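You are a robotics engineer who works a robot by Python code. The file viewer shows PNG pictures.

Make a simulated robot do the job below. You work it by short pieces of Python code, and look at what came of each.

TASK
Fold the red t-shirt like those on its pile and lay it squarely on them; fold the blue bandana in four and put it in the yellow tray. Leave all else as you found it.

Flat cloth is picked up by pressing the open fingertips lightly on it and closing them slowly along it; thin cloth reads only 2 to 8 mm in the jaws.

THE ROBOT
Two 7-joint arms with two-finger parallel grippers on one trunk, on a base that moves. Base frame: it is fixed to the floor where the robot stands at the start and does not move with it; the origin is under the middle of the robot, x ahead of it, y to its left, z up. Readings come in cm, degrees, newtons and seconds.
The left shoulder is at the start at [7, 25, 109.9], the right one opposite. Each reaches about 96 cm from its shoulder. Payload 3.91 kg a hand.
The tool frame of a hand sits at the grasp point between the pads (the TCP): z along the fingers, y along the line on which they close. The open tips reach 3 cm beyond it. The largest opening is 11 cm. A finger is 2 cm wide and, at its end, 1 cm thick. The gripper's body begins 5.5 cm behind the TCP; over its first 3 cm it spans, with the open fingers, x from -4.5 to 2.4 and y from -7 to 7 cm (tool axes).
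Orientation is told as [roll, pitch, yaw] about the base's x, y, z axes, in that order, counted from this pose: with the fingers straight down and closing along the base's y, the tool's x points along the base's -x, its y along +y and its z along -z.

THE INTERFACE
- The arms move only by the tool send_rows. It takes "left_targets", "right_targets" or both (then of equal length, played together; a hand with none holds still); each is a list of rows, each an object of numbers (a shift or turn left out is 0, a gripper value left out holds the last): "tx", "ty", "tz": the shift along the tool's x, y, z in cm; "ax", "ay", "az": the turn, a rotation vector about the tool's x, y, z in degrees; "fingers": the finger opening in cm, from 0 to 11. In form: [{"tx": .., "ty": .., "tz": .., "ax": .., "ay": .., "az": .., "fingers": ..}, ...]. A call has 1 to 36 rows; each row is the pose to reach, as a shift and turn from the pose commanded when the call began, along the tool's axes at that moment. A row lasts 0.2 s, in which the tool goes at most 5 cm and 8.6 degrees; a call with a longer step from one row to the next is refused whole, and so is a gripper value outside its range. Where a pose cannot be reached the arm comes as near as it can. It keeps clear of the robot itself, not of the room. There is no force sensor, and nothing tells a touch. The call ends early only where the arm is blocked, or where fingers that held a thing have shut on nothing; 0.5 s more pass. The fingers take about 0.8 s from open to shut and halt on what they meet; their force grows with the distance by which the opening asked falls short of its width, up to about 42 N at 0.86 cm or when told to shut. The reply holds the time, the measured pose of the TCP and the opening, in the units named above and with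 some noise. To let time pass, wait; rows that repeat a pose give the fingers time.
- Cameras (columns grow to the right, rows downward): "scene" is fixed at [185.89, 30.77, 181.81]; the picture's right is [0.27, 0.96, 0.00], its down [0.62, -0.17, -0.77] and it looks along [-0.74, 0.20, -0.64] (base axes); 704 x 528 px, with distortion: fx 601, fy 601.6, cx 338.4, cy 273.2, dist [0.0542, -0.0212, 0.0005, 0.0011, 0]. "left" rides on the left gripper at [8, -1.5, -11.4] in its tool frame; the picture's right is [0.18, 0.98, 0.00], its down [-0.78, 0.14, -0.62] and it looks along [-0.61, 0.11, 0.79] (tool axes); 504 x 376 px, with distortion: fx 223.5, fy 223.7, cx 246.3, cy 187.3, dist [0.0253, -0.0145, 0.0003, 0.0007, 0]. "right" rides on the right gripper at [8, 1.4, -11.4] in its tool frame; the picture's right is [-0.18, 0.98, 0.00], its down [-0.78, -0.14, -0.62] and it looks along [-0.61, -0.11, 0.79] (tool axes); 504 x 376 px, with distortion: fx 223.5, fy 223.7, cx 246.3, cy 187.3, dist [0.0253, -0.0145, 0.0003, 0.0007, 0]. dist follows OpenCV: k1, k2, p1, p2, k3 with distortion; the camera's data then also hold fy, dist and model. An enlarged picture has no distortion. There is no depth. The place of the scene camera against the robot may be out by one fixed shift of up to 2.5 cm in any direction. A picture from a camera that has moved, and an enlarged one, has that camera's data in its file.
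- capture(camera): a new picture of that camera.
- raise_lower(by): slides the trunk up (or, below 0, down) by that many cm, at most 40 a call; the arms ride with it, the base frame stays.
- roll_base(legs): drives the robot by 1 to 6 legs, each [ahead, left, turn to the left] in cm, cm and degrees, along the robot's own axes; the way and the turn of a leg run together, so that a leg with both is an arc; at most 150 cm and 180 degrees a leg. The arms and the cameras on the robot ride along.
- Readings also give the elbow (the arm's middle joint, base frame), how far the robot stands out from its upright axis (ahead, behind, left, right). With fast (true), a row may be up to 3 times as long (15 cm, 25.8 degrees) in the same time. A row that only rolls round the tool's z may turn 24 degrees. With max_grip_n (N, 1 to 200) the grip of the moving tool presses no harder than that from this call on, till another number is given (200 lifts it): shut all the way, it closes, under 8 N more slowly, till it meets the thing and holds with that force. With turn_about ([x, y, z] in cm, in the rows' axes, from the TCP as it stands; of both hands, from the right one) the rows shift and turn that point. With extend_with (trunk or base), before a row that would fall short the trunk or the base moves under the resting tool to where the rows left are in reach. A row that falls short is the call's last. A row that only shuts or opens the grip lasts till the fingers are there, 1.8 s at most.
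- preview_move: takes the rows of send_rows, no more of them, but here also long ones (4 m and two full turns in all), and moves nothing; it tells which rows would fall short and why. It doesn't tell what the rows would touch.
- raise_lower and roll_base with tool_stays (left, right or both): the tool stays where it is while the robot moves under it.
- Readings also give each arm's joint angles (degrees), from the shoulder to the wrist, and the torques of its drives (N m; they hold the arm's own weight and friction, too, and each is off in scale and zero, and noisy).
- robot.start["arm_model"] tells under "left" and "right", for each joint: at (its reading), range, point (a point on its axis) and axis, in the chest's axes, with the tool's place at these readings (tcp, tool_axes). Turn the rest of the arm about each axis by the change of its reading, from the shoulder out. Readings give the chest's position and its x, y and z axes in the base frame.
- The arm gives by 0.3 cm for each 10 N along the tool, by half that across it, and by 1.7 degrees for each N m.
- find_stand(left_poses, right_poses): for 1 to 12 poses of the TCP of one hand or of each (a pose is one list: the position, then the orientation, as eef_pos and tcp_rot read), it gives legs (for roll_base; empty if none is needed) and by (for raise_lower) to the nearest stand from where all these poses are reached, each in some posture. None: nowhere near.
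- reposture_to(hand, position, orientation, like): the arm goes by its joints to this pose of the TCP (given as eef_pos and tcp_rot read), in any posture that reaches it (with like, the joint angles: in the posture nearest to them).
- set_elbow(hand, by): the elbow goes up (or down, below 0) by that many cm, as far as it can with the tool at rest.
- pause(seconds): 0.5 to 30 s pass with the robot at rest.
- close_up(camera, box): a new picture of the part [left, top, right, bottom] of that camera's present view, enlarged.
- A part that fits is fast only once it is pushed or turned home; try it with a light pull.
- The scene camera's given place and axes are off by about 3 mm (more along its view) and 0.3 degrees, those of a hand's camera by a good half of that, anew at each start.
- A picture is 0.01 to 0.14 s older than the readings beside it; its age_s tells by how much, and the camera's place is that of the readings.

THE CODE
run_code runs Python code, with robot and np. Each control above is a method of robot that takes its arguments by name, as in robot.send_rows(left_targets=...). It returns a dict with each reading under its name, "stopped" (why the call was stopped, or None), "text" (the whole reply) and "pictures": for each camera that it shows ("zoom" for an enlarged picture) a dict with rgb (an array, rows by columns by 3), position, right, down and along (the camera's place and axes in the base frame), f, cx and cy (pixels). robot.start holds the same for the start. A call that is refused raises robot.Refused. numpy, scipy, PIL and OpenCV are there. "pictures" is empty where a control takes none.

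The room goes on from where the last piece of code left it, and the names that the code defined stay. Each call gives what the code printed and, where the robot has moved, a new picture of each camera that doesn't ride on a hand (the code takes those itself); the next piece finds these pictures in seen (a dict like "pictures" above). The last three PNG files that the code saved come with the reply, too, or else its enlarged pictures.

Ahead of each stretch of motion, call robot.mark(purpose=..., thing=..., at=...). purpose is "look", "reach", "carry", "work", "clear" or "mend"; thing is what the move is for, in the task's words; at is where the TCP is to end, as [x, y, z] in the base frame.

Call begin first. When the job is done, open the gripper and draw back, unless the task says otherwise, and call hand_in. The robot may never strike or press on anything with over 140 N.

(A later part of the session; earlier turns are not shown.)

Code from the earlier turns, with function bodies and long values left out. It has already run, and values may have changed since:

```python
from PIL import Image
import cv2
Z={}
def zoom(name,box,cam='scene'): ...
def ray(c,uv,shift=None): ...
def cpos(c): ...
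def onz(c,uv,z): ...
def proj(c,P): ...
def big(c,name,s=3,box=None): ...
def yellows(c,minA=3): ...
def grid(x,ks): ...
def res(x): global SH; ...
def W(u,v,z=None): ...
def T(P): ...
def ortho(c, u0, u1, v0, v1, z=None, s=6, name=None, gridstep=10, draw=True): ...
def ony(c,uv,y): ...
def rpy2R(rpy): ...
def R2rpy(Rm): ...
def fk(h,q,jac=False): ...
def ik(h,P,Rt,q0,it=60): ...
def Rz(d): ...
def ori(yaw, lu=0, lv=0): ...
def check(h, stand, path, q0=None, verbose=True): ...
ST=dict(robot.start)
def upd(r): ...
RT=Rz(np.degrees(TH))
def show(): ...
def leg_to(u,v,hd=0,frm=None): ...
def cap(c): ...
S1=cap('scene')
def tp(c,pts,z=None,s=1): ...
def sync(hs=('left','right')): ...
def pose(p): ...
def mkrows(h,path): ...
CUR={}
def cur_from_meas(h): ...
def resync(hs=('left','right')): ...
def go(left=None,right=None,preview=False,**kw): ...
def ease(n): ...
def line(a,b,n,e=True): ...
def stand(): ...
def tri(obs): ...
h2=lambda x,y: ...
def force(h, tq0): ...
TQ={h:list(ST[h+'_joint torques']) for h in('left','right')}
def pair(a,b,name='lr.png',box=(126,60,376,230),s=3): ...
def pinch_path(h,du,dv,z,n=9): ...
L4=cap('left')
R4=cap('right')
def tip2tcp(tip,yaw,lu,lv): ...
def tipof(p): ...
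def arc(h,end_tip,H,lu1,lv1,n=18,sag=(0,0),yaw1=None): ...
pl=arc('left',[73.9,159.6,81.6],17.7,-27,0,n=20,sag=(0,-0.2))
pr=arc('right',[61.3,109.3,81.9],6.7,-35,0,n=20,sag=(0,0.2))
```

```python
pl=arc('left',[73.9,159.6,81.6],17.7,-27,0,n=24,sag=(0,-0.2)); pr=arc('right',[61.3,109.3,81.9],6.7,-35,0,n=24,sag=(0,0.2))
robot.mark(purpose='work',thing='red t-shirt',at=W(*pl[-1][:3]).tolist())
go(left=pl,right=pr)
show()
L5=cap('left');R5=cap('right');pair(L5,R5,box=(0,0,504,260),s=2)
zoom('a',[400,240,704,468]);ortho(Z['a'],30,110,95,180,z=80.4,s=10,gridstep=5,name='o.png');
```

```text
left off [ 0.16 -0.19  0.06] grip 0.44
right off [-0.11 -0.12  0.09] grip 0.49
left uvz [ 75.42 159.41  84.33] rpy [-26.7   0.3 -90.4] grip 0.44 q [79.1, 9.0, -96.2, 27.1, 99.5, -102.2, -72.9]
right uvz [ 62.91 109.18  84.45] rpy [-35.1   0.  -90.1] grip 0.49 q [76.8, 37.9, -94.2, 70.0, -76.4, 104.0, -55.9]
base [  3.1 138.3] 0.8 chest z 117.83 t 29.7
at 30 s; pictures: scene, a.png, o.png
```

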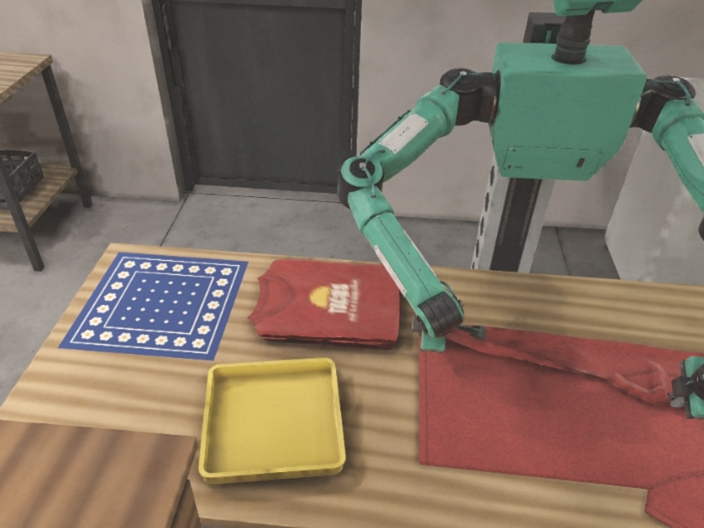

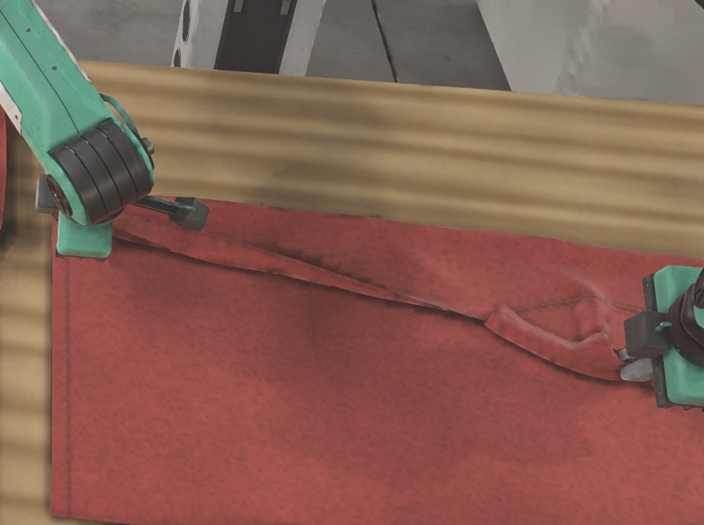

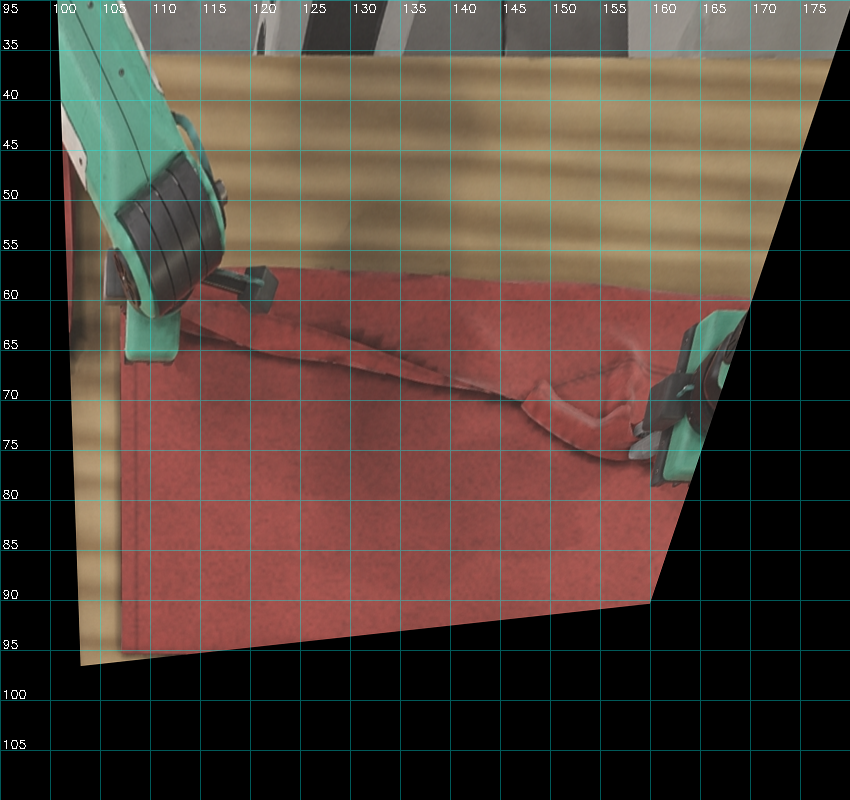

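```python
big(L5,'l.png',2);big(R5,'r.png',2)
a=ortho(L5,40,90,100,185,z=80.6,s=10,gridstep=5);b=ortho(R5,40,90,100,185,z=80.6,s=10,gridstep=5)
Image.fromarray(np.vstack([a,b])).save('o.png')
```

```text
at 30 s; pictures: l.png, r.png, o.png
```

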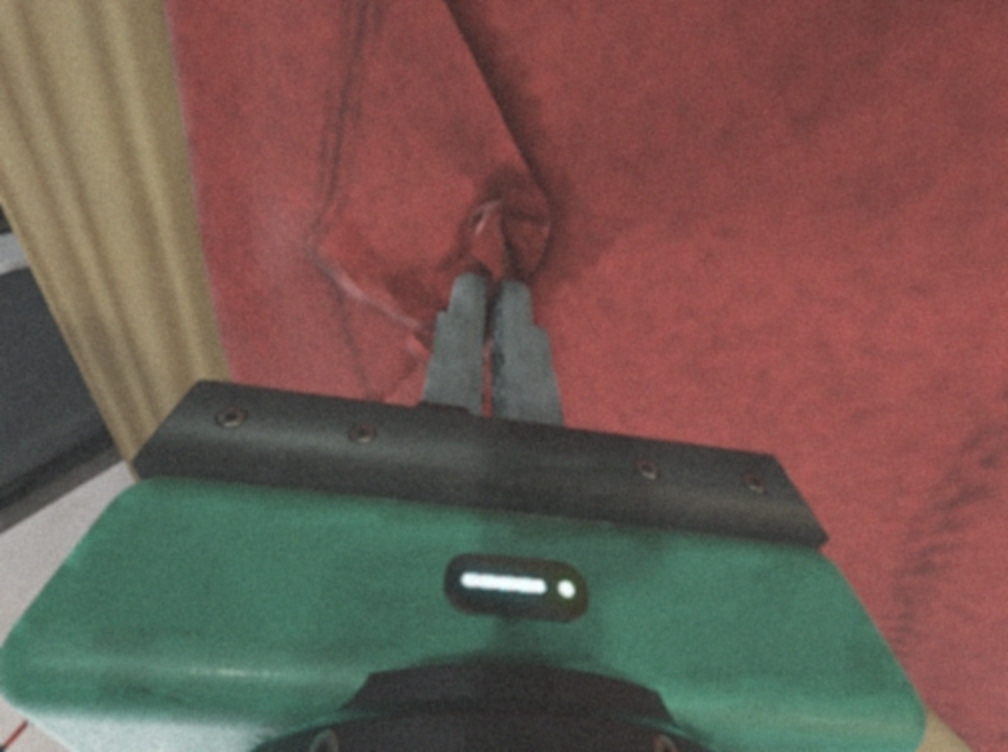

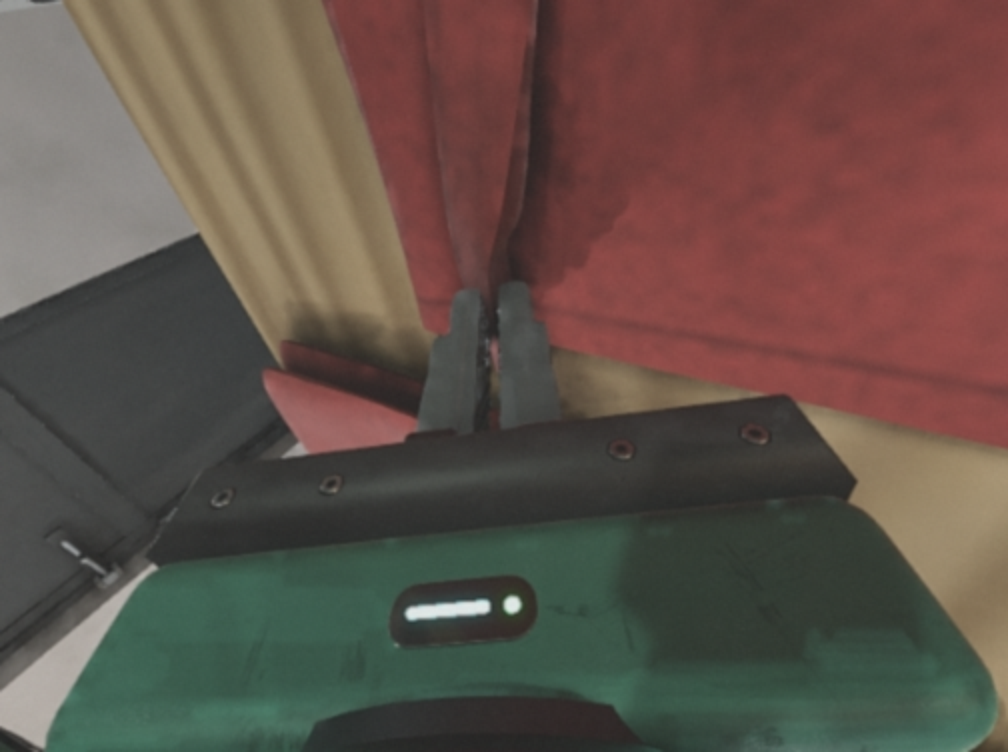

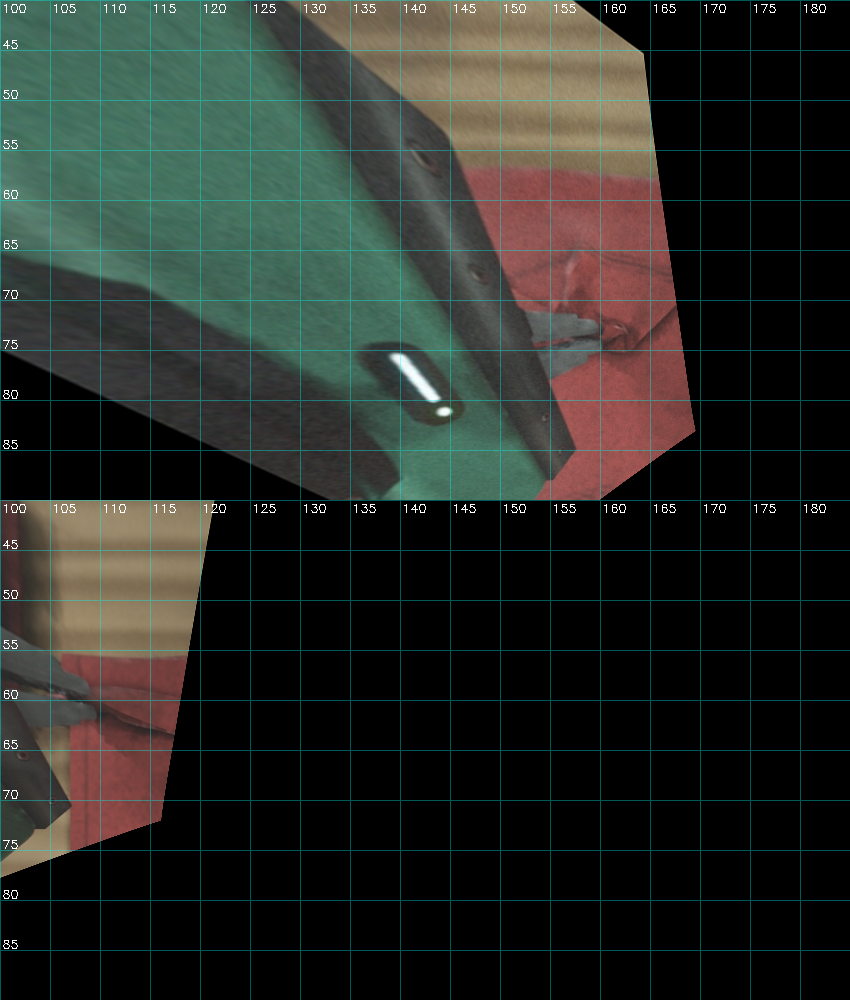

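```python
S5=cap('scene')
def redmask(im):
    a=im.astype(float); return (a[...,0]-a[...,1]>45)&(a[...,1]-a[...,2]<22)
def edges(c,z=80.4,vs=(108,115,125,135,145,150,155,160,165,169),u0=30,u1=110):
    im=ortho(c,u0,u1,100,180,z=z,s=10,draw=False); m=redmask(cv2.GaussianBlur(im,(0,0),1.5))
    for v in vs:
        col=np.where(m[:,int((v-100)*10)])[0]
        if len(col): print(v,u0+col.min()/10,u0+col.max()/10,end=' | ')
    print()
edges(S1);edges(S5)
a=ortho(S1,85,105,100,165,z=80.4,s=16,gridstep=5);b=ortho(S5,85,105,100,165,z=80.4,s=16,gridstep=5)
Image.fromarray(np.vstack([a,b])).save('o.png')
zoom('a',[570,320,704,420]);
```

```text
108 47.0 95.6 | 115 47.0 95.7 | 125 46.9 95.7 | 135 47.1 95.7 | 145 47.2 95.6 | 150 39.5 102.2 | 155 36.3 101.6 | 160 35.8 87.5 | 165 43.3 72.8 | 169 49.8 60.8 | 
108 66.5 95.1 | 115 60.5 95.2 | 125 57.4 95.2 | 135 57.5 95.3 | 145 58.0 95.2 | 150 58.1 102.2 | 155 58.4 101.6 | 160 59.0 87.5 | 165 59.5 61.7 | 169 59.8 60.3 |
at 30 s; pictures: o.png, a.png
```

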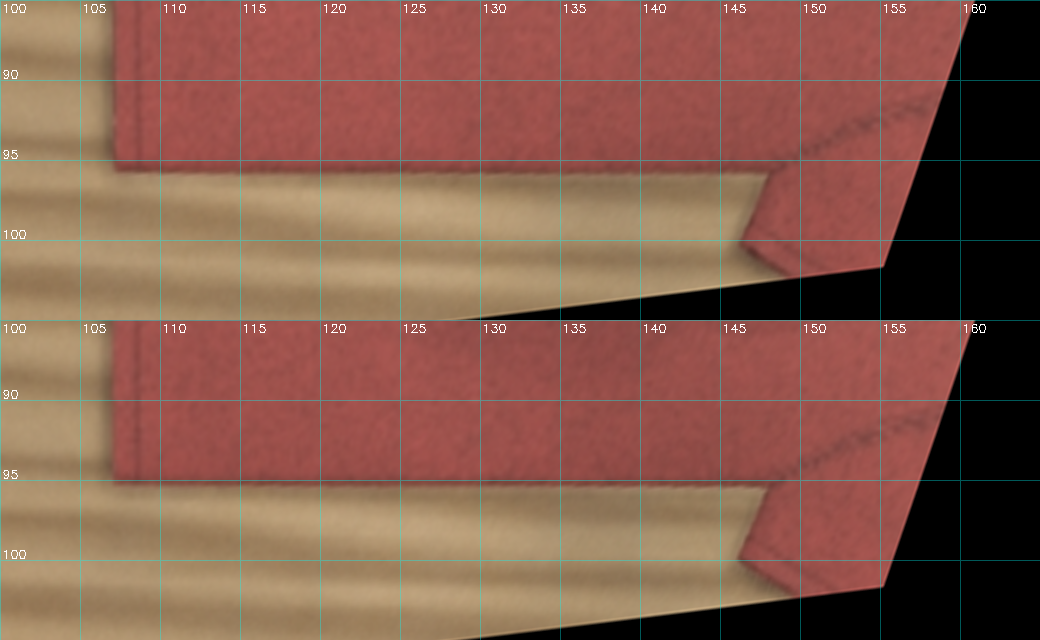

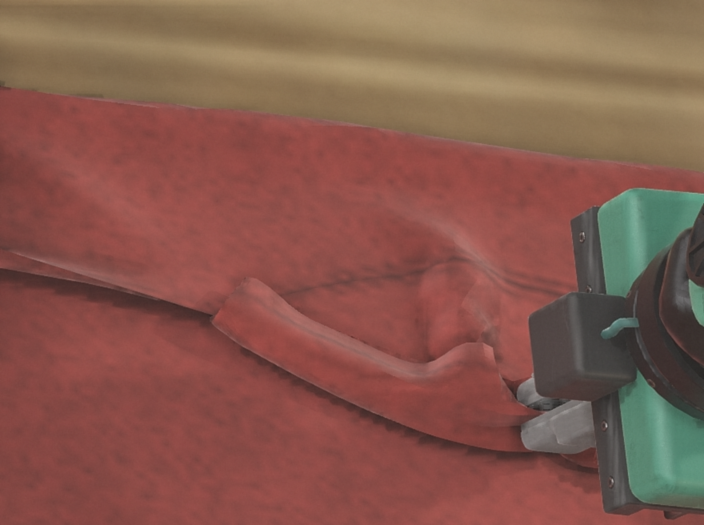

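```python
def through(h,way,ns,smooth=1):
    # way: fingertip waypoints (u,v,z,yaw,lu,lv,fingers); ns rows per stretch; corners rounded
    a=CUR[h]; pts=[np.r_[tipof(a),a[3:7]]]; seq=[pts[0]]
    for w,n in zip(way,ns):
        seq+=line(seq[-1],w,n,e=False)
    A=np.array(seq)
    for _ in range(smooth):
        B=A.copy(); B[1:-1,:6]=0.25*A[:-2,:6]+0.5*A[1:-1,:6]+0.25*A[2:,:6]; A=B
    return [np.r_[tip2tcp(p[:3],*p[3:6]),p[3:]] for p in A[1:]]
ns=[9,4,3,12]
pl=through('left',[[58.5,159.2,100,-90,-15,0,0],[53.5,159.4,95,-90,-12,0,0],[57.5,159.5,95.3,-90,-15,0,0],[72.5,159.7,81.6,-90,-30,0,0]],ns)
pr=through('right',[[58,109.5,86,-90,-30,0,0],[57,109.4,85.3,-90,-30,0,0],[57.7,109.3,85,-90,-32,0,0],[61.2,109.2,81.9,-90,-40,0,0]],ns)
print(max(np.linalg.norm(tipof(a)-tipof(b)) for a,b in zip(pl,pr)))
r=go(left=pl,right=pr,preview=True)
if 'every row' in r['text']:
    robot.mark(purpose='mend',thing='red t-shirt',at=W(*pl[-1][:3]).tolist())
    go(left=pl,right=pr); show()
    L5=cap('left');R5=cap('right');pair(L5,R5,box=(0,0,504,260),s=2)
    z=robot.close_up(camera='scene',box=[400,240,704,468])['pictures']['zoom'];ortho(z,30,110,95,180,z=80.4,s=10,gridstep=5,name='o.png');edges(cap('scene'))
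```

```text
51.74968598938547
every row is in reach
left off [ 0.1  -0.22  0.09] grip 0.44
right off [-0.09 -0.11  0.11] grip 0.49
left uvz [ 74.1  159.48  84.29] rpy [-29.8   0.2 -90.2] grip 0.44 q [78.8, 10.2, -96.6, 29.5, 101.1, -104.2, -71.4]
right uvz [ 63.04 109.09  84.31] rpy [-40.    0.1 -90.2] grip 0.49 q [77.4, 35.5, -97.0, 65.0, -72.7, 106.8, -58.2]
base [  3.1 138.3] 0.8 chest z 117.91 t 36.4
108 67.7 95.1 | 115 65.0 95.2 | 125 55.7 95.2 | 135 56.3 95.3 | 145 56.1 95.2 | 150 56.2 102.2 | 155 56.3 101.6 | 160 56.4 87.5 | 165 56.7 60.8 | 169 57.5 59.7 |
at 36 s; pictures: scene, o.png
```

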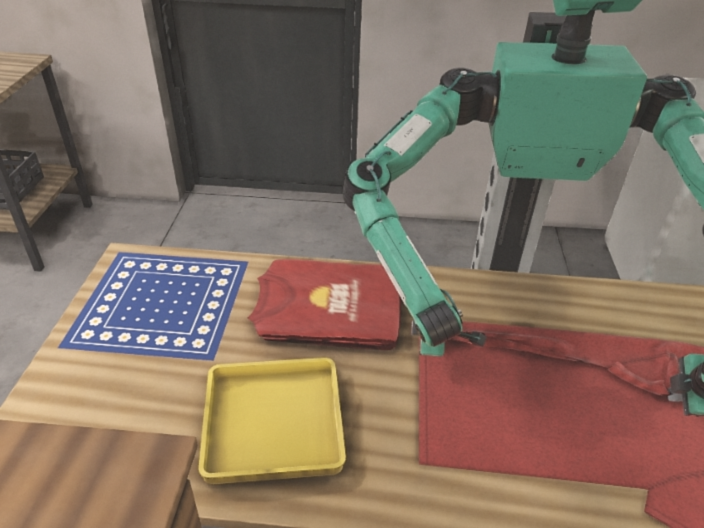

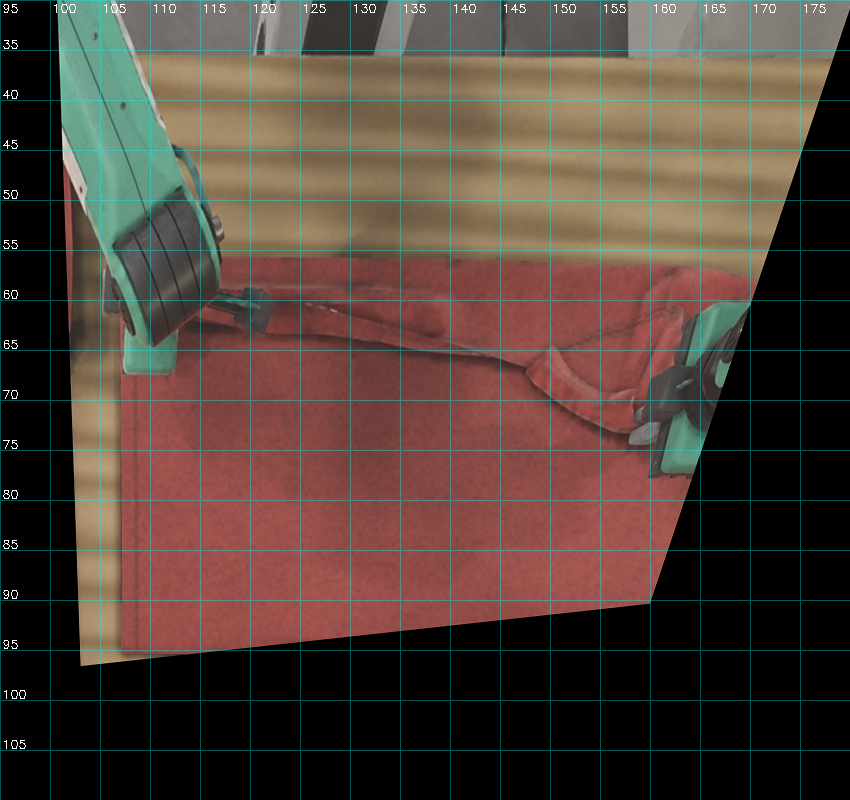

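```python
big(L5,'l.png',2);big(R5,'r.png',2)
a=ortho(L5,45,80,140,180,z=80.6,s=12,gridstep=5);b=ortho(R5,45,80,95,135,z=80.6,s=12,gridstep=5)
Image.fromarray(np.hstack([b,a])).save('o.png')
```

```text
at 36 s; pictures: l.png, r.png, o.png
```

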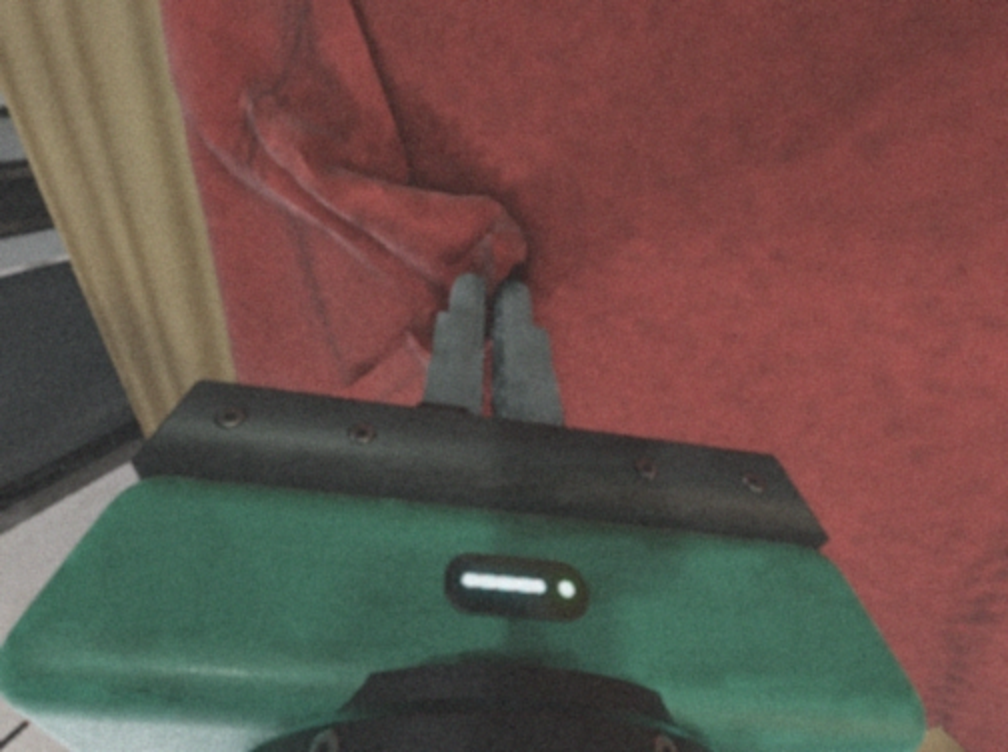

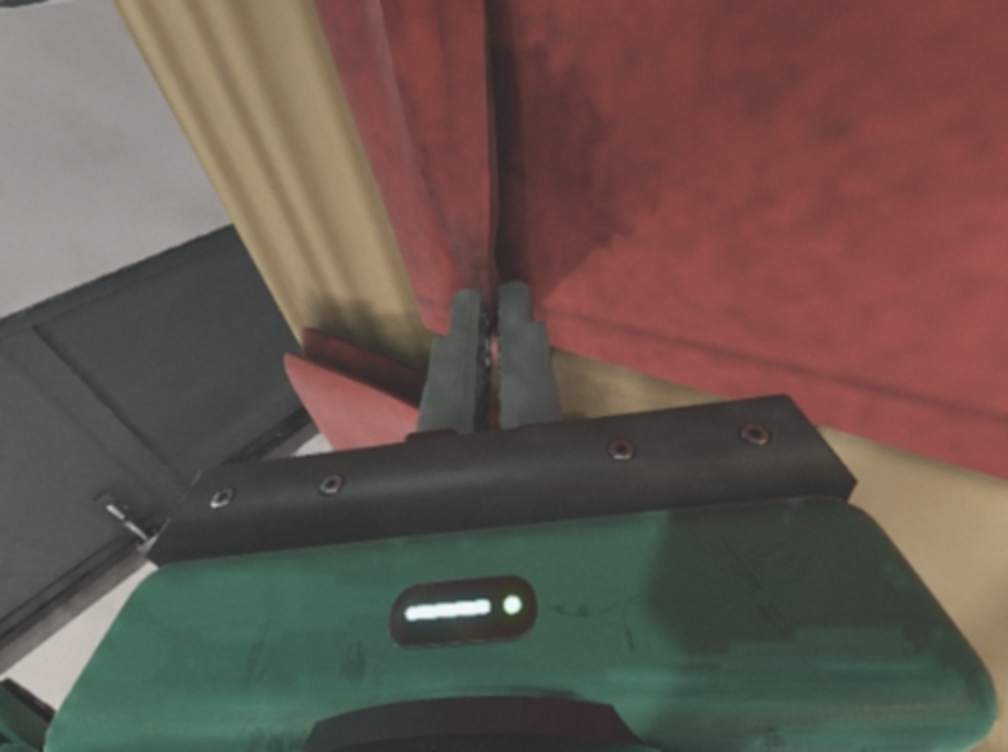

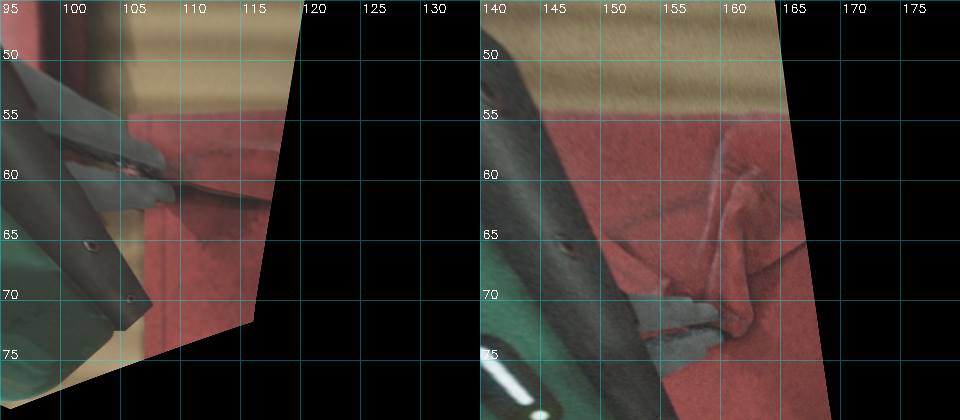

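```python
ns=[2,3,4,6]
pl=through('left',[[73.9,159.6,81.6,-90,-26,0,0],[75.3,159.6,81.9,-90,-22,0,3],[79.5,159.6,82.4,-90,-8,0,3.4],[82,159.6,95,-90,0,0,4.2]],ns)
pr=through('right',[[62.7,109.2,81.8,-90,-38,0,0],[64.1,109.2,82.2,-90,-32,0,3],[68.3,109.2,82.5,-90,-18,0,3.4],[71,109.2,95,-90,0,0,4.2]],ns)
r=go(left=pl,right=pr,preview=True)
if 'every row' in r['text']:
    robot.mark(purpose='clear',thing='red t-shirt',at=W(*pl[-1][:3]).tolist())
    go(left=pl,right=pr); show()
    L6=cap('left');R6=cap('right');big(L6,'l.png',2);big(R6,'r.png',2)
    z=robot.close_up(camera='scene',box=[400,240,704,468])['pictures']['zoom'];ortho(z,30,110,95,180,z=80.4,s=10,gridstep=5,name='o.png');edges(cap('scene'))
```

```text
every row is in reach
left off [-0.08 -0.17  0.06] grip 4.11
right off [-0.07 -0.1   0.05] grip 4.28
left uvz [ 81.92 159.43  98.06] rpy [  0.   -0.1 -90.3] grip 4.11 q [91.9, 19.1, -95.5, 48.3, 94.6, -87.2, -62.3]
right uvz [ 70.93 109.1   98.05] rpy [ -0.3   0.  -90. ] grip 4.28 q [91.1, 44.8, -92.2, 83.5, -89.2, 88.6, -50.2]
base [  3.1 138.3] 0.8 chest z 117.83 t 40.2
108 56.2 95.1 | 115 56.2 95.2 | 125 56.2 95.2 | 135 56.6 95.3 | 145 56.7 95.2 | 150 56.7 102.2 | 155 56.9 101.6 | 160 57.0 87.5 | 165 57.3 72.8 | 169 57.9 60.9 |
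at 40 s; pictures: scene, l.png, r.png, o.png
```

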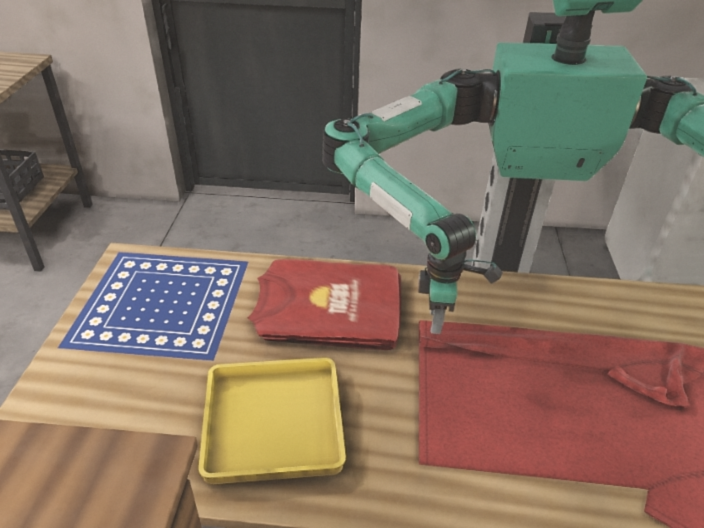

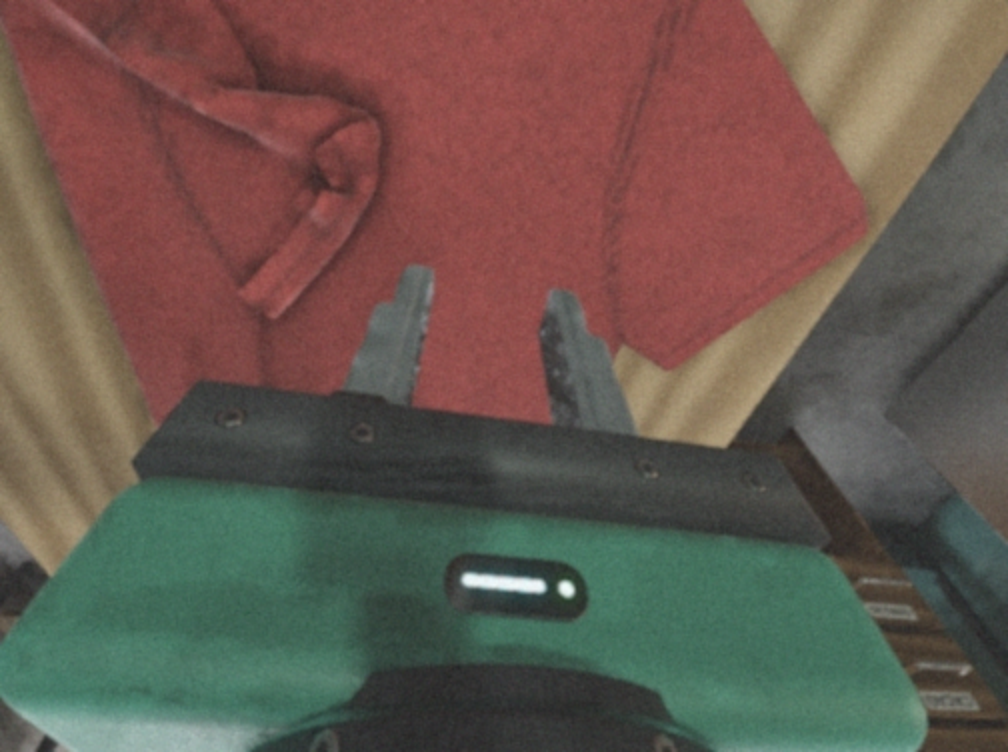

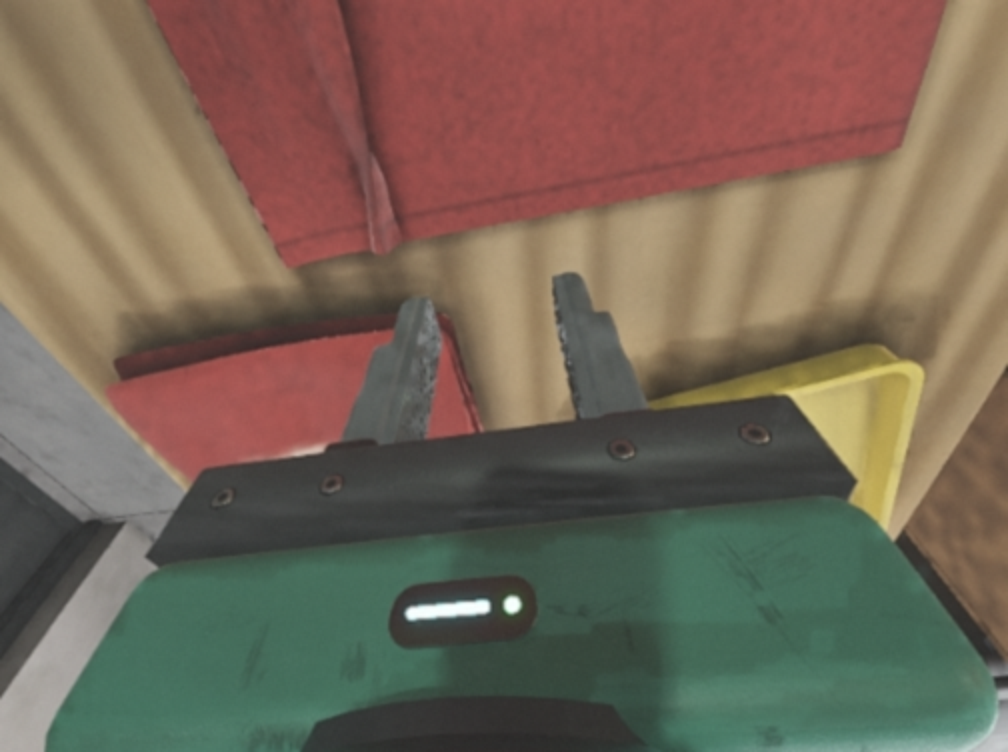

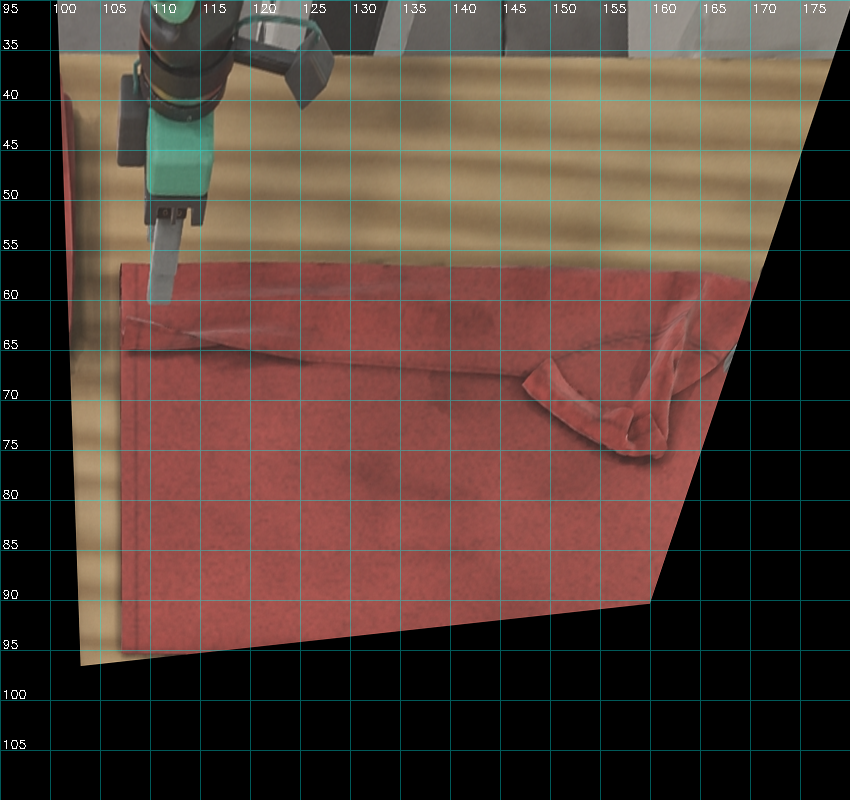

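```python
print('L far tip, lower, armpit, table edge',tp(L6,[(868,231),(668,369),(621,345),(1000,62),(730,440)],z=80.3,s=2))
print('L fold',tp(L6,[(10,20),(80,230),(152,420)],z=80.8,s=2))
print('R far hem corner',tp(R6,[(900,151),(946,0)],z=80.3,s=2),'fold',tp(R6,[(290,267),(150,0)],z=80.8,s=2))
def wd(h,st,p):
    Rb=Rz(st[2]); sh=np.array([st[0],st[1],st[3]])+Rb@np.array([7,25 if h=='left' else -25,0])
    w=np.array(p[:3])-19*ori(*p[3:6])[:,2]; return np.linalg.norm(w-sh)
def marg(st,paths):
    return min(min(wd(h,st,p)-29.8,76.5-wd(h,st,p)) for h in paths for p in paths[h])
def cross(u): return [(u,171.5,83,0,0,0),(u,171.5,95,0,0,0),(u,147,108,0,0,12),(u,136,108,0,0,22),(u,110,85,0,0,40),(u,139,83,0,0,0)]
for nm,pp in(('left far',{'left':cross(80.5),'right':cross(58.5)}),('right far',{'left':cross(58.5),'right':cross(80.5)})):
    best=[]
    for su in range(5,32,3):
        for sv in range(115,150,3):
            if np.hypot(su-36,sv-178)<37: continue
            for hd in(-30,-15,0,15,30):
                for z in(110,118): best.append((round(marg((su,sv,hd,z),pp),1),su,sv,hd,z))
    best.sort(reverse=True); print(nm,best[:5],[b for b in best if b[3]==0][:4],[b for b in best if b[3]==0 and b[4]==118][:3])
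for tilt in(30,40,45):
    pp={'left':[(105,160,83,-90,0,0),(63.5-3*np.sin(np.radians(tilt)),160,84,-90,tilt,0)],'right':[(92,109,83,-90,0,0),(75,109,84,-90,45,0)]}
    best=sorted([(round(marg((su,sv,0,z),pp),1),su,sv,z) for su in range(18,34) for sv in range(120,142,2) for z in range(110,130,2)],reverse=True)
    print(tilt,best[:3],[b for b in best if b[2]==138][:2],[b for b in best if b[3]==118][:2])
```

```text
L far tip, lower, armpit, table edge [[106.6, 160.9], [98.5, 148.0], [93.9, 149.6], [107.4, 170.5], [107.4, 141.2]]
L fold [[56.6, 163.3], [56.2, 152.3], [56.0, 135.2]]
R far hem corner [[94.7, 107.0], [94.6, 114.1]] fold [[56.4, 106.7], [55.9, 121.0]]
left far [(np.float64(6.3), 29, 139, -30, 110), (np.float64(6.3), 26, 139, -30, 110), (np.float64(6.1), 29, 139, -30, 118), (np.float64(5.5), 29, 136, -30, 110), (np.float64(4.7), 26, 139, -30, 118)] [(np.float64(0.8), 26, 127, 0, 118), (np.float64(0.8), 23, 127, 0, 110), (np.float64(0.2), 29, 130, 0, 118), (np.float64(-0.1), 26, 130, 0, 118)] [(np.float64(0.8), 26, 127, 0, 118), (np.float64(0.2), 29, 130, 0, 118), (np.float64(-0.1), 26, 130, 0, 118)]
right far [(np.float64(7.5), 29, 130, 30, 110), (np.float64(6.4), 26, 130, 30, 110), (np.float64(6.3), 29, 130, 30, 118), (np.float64(5.5), 29, 133, 30, 110), (np.float64(5.3), 29, 127, 30, 110)] [(np.float64(-0.3), 20, 142, 0, 110), (np.float64(-0.4), 23, 139, 0, 110), (np.float64(-0.7), 23, 142, 0, 118), (np.float64(-0.7), 23, 142, 0, 110)] [(np.float64(-0.7), 23, 142, 0, 118), (np.float64(-1.7), 23, 139, 0, 118), (np.float64(-1.7), 20, 142, 0, 118)]
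30 [(np.float64(4.0), 33, 120, 128), (np.float64(4.0), 32, 120, 128), (np.float64(3.5), 32, 122, 128)] [(np.float64(2.4), 29, 138, 128), (np.float64(1.9), 30, 138, 128)] [(np.float64(0.4), 26, 120, 118), (np.float64(0.3), 25, 120, 118)]
40 [(np.float64(4.5), 33, 120, 128), (np.float64(4.0), 32, 122, 128), (np.float64(4.0), 32, 120, 128)] [(np.float64(2.7), 29, 138, 128), (np.float64(2.3), 30, 138, 128)] [(np.float64(0.3), 25, 120, 118), (np.float64(-0.3), 26, 120, 118)]
45 [(np.float64(4.9), 33, 120, 128), (np.float64(4.4), 33, 122, 128), (np.float64(4.4), 32, 122, 128)] [(np.float64(2.8), 30, 138, 128), (np.float64(2.7), 29, 138, 128)] [(np.float64(0.2), 25, 120, 118), (np.float64(-0.3), 26, 120, 118)]
at 40 s; pictures: none, as the robot has not moved
```

```python
st=(29,136,0,127)
wl=check('left',st,[(105,161,105,-90,0,0),(104.6,160.8,83,-90,0,0),(87,160.8,98,-90,15,0),(78,160.8,98,-90,25,0),(61.8,160.8,84,-90,40,0),(57,160.8,85,-90,15,0)],ST['left_joint angles'])
wr=check('right',st,[(94,109,105,-90,0,0),(92,109,83,-90,0,0),(85,109,88,-90,15,0),(74.5,109,84,-90,40,0),(70,109,85,-90,20,0)],ST['right_joint angles'])
```

```text
left [105, 161, 105, -90, 0, 0] err 0.0 0.0 q [87.0, 28.0, -90.0, 59.0, 89.0, -88.0, -59.0] margin 27 elbow z 126
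left [105.0, 161.0, 83.0, -90.0, 0.0, 0.0] err 0.0 0.0 q [67.0, 21.0, -81.0, 43.0, 75.0, -75.0, -67.0] margin 40 elbow z 112
left [87.0, 161.0, 98.0, -90.0, 15.0, 0.0] err 0.0 0.0 q [72.0, 52.0, -84.0, 110.0, 64.0, -78.0, -30.0] margin 34 elbow z 119
left [78.0, 161.0, 98.0, -90.0, 25.0, 0.0] err 0.0 0.0 q [65.0, 61.0, -83.0, 131.0, 47.0, -78.0, -17.0] margin 13 elbow z 118
left [62.0, 161.0, 84.0, -90.0, 40.0, 0.0] err 0.0 0.0 q [16.0, 63.0, -80.0, 138.0, -15.0, -73.0, -0.0] margin 6 elbow z 108
left [57.0, 161.0, 85.0, -90.0, 15.0, 0.0] err 0.0 0.0 q [20.0, 65.0, -75.0, 143.0, 19.0, -80.0, -10.0] margin 1 elbow z 110
right [94, 109, 105, -90, 0, 0] err 0.0 0.0 q [92.0, 44.0, -97.0, 88.0, -89.0, 84.0, -46.0] margin 31 elbow z 128
right [92, 109, 83, -90, 0, 0] err 0.0 0.0 q [68.0, 40.0, -94.0, 81.0, -104.0, 70.0, -46.0] margin 45 elbow z 115
right [85, 109, 88, -90, 15, 0] err 0.0 0.0 q [66.0, 53.0, -91.0, 108.0, -124.0, 68.0, -28.0] margin 36 elbow z 116
right [74.0, 109.0, 84.0, -90.0, 40.0, 0.0] err 4.0 13.4 q [30.0, 61.0, -76.0, 126.0, -163.0, 65.0, -8.0] margin 1 elbow z 109
right [70, 109, 85, -90, 20, 0] err 0.0 0.0 q [38.0, 63.0, -78.0, 129.0, -150.0, 72.0, -17.0] margin 14 elbow z 112
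at 40 s; pictures: none, as the robot has not moved
```

```python
robot.mark(purpose='reach',thing='red t-shirt',at=W(104.6,160.8,83).tolist())
upd(robot.raise_lower(by=8))
upd(robot.roll_base(legs=[leg_to(28,137,0.8)]))
resync();show()
L7=cap('left');R7=cap('right');big(L7,'l.png',2);big(R7,'r.png',2)
```

```text
left uvz [106.29 158.28 106.38] rpy [  0.1  -0.1 -90.3] grip 4.11 q [92.1, 19.2, -96.1, 48.6, 95.0, -86.9, -62.1]
right uvz [ 95.29 107.88 106.26] rpy [  0.1   0.  -90. ] grip 4.28 q [90.5, 45.1, -91.6, 84.0, -89.7, 88.6, -50.0]
base [ 27.4 137.2] 1.1 chest z 126.01 t 43.9
at 44 s; pictures: scene, l.png, r.png
```

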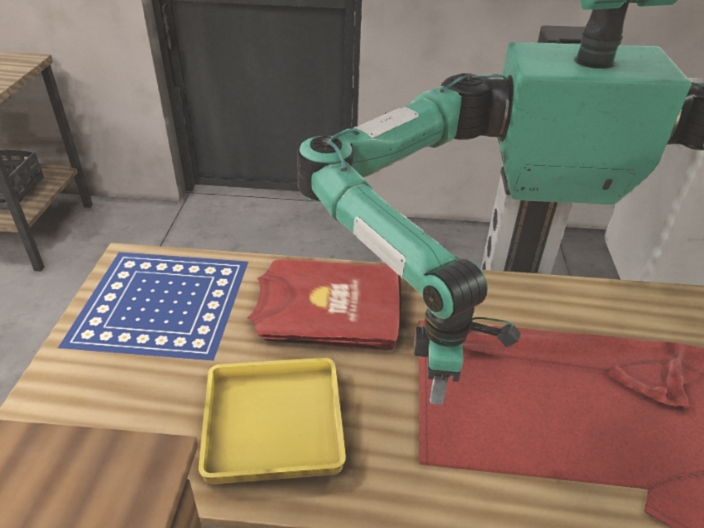

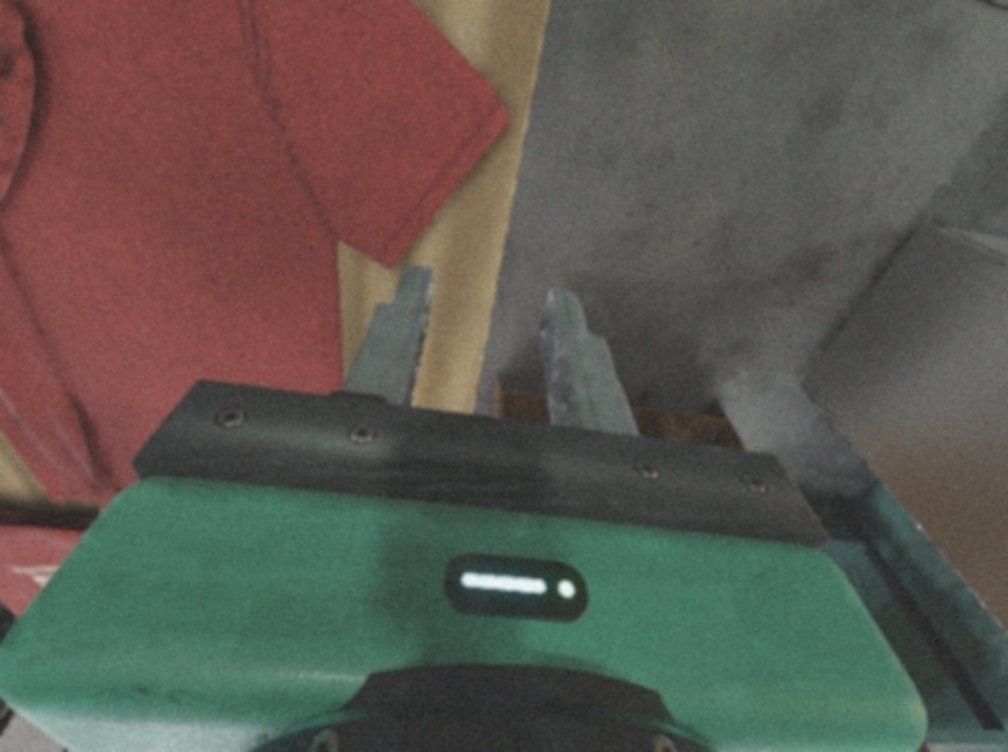

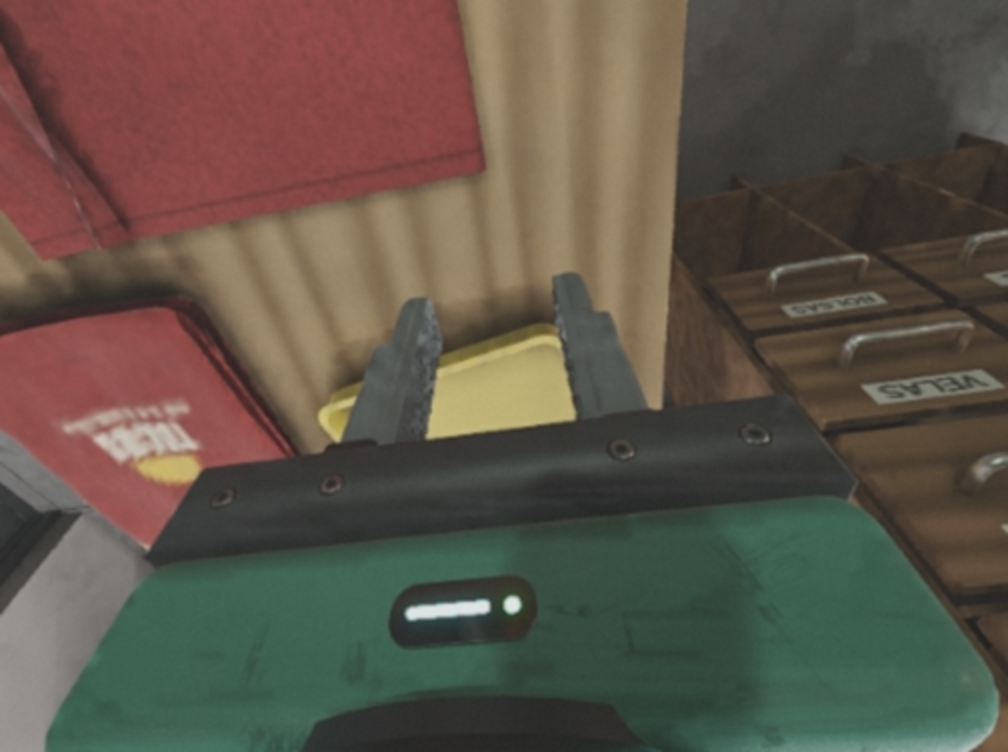

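```python
a=tp(L7,[(511,119),(390,269),(338,239),(551,0),(475,405)],z=80.3,s=2); print('L',a)
b=tp(R7,[(486,171),(457,0),(45,259)],z=80.6,s=2); print('R',b)
print(tri([(L6,h2(868,231)),(L7,h2(511,119))]),tri([(R6,h2(900,151)),(R7,h2(486,171))]))
ul=a[0][0]-1.0-1.9; vl=a[0][1]-0.3; ur=b[0][0]-0.4-1.9; vr=b[0][1]+2.2
print(ul,vl,ur,vr)
go(left=line(CUR['left'],[ul,vl,84.3,-90,0,0,3.8],9),right=line(CUR['right'],[ur,vr,84.5,-90,0,0,3.8],9))
TQ={h:list(ST[h+'_joint torques']) for h in('left','right')}
L8=cap('left');R8=cap('right');big(L8,'l.png',2);big(R8,'r.png',2)
```

```text
L [[107.3, 161.0], [98.9, 147.6], [94.5, 149.6], [108.5, 167.9], [108.9, 132.8]]
R [[94.7, 107.2], [94.8, 117.4], [55.8, 107.0]]
(array([107.32, 160.8 ,  79.46]), [0.05, 0.05]) (array([ 94.67, 107.11,  80.37]), [0.08, 0.08])
104.39999999999999 160.7 92.39999999999999 109.4
left off [ 0.2   0.07 -0.23] grip 3.81
right off [ 0.2   0.   -0.14] grip 3.98
at 47 s; pictures: scene, l.png, r.png
```

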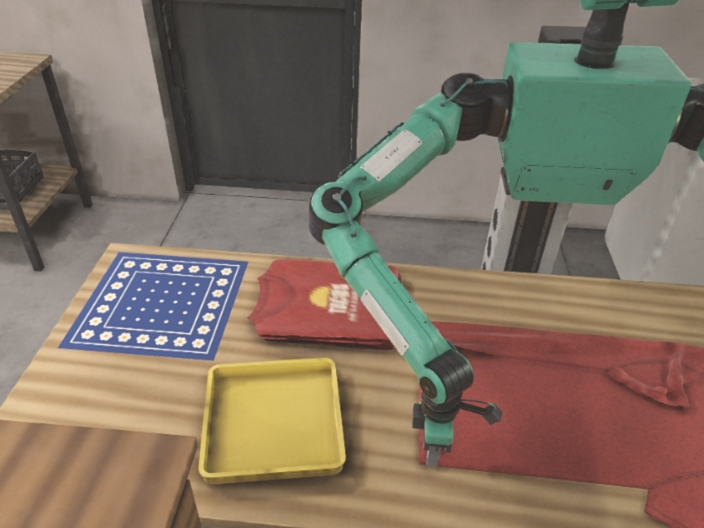

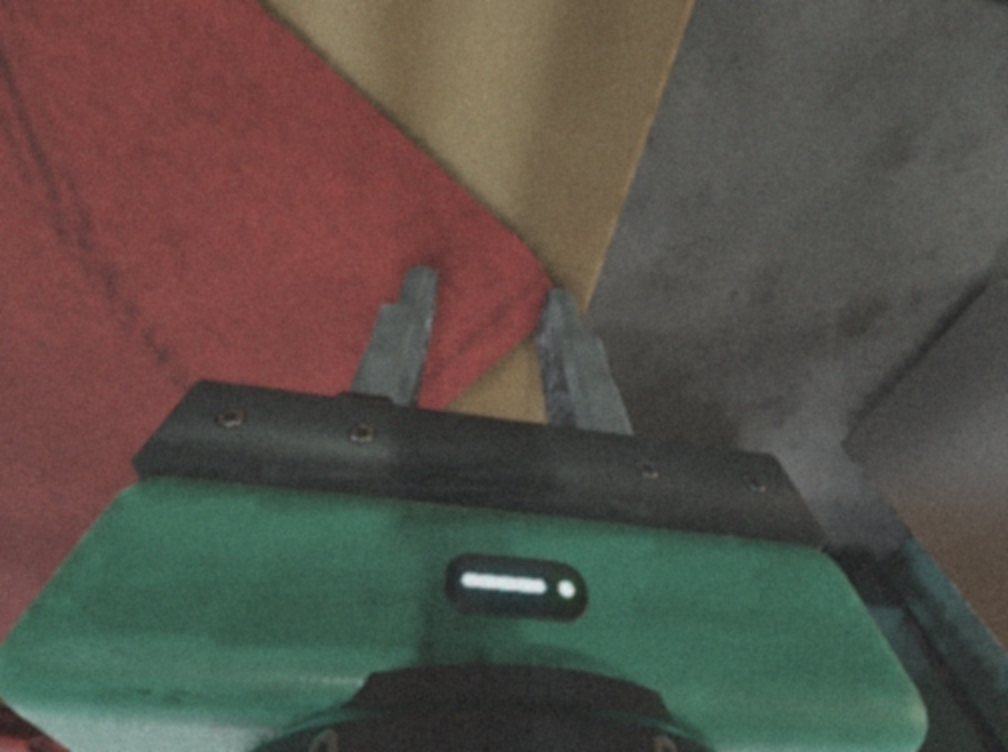

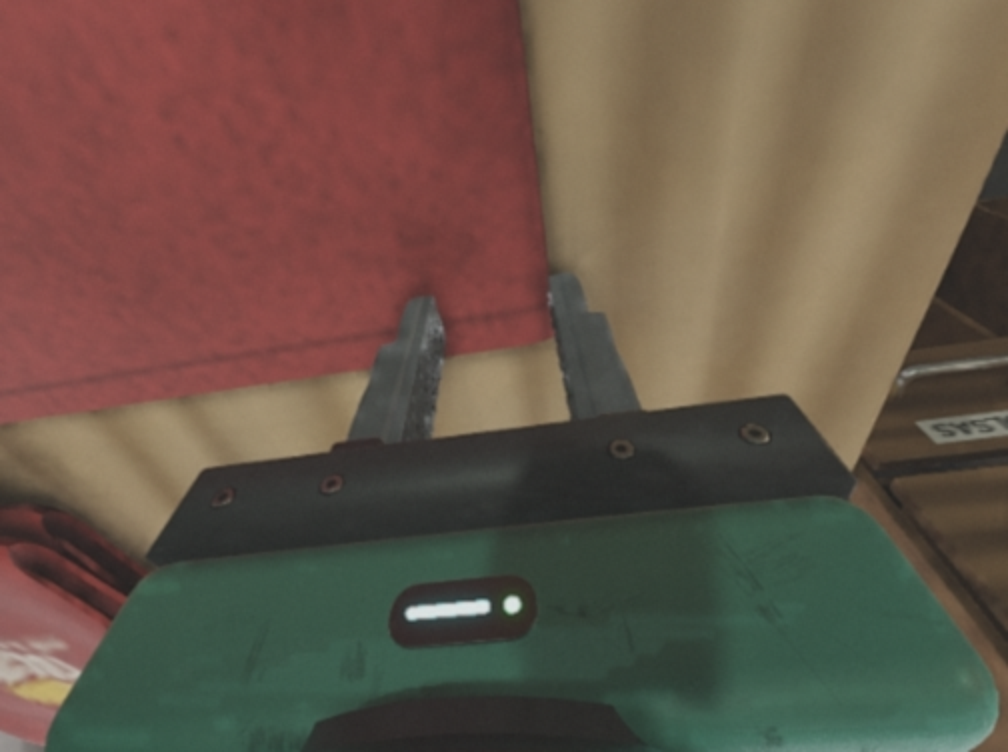

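```python
go(left=line(CUR['left'],[ul-0.1,vl,83.0,-90,0,0,3.8],3),right=line(CUR['right'],[ur-0.6,vr,83.2,-90,0,0,3.8],3))
for h in('left','right'): print(force(h,TQ[h]))
show()
pair(cap('left'),cap('right'))
```

```text
left off [0.22 0.04 0.06] grip 3.81
right off [0.22 0.05 0.24] grip 3.67
[-1.4 -0.9  6.2]
[ 0.8 -0.4  8.1]
left uvz [104.52 160.74  83.06] rpy [ -0.1  -0.1 -89.8] grip 3.81 q [74.3, 16.5, -99.2, 38.8, 91.1, -69.5, -67.5]
right uvz [ 92.02 109.45  83.44] rpy [ -0.3   0.  -90.2] grip 3.67 q [72.6, 41.6, -98.1, 80.6, -100.3, 68.8, -46.9]
base [ 27.4 137.2] 1.1 chest z 126.01 t 47.6
at 48 s; pictures: scene, lr.png
```

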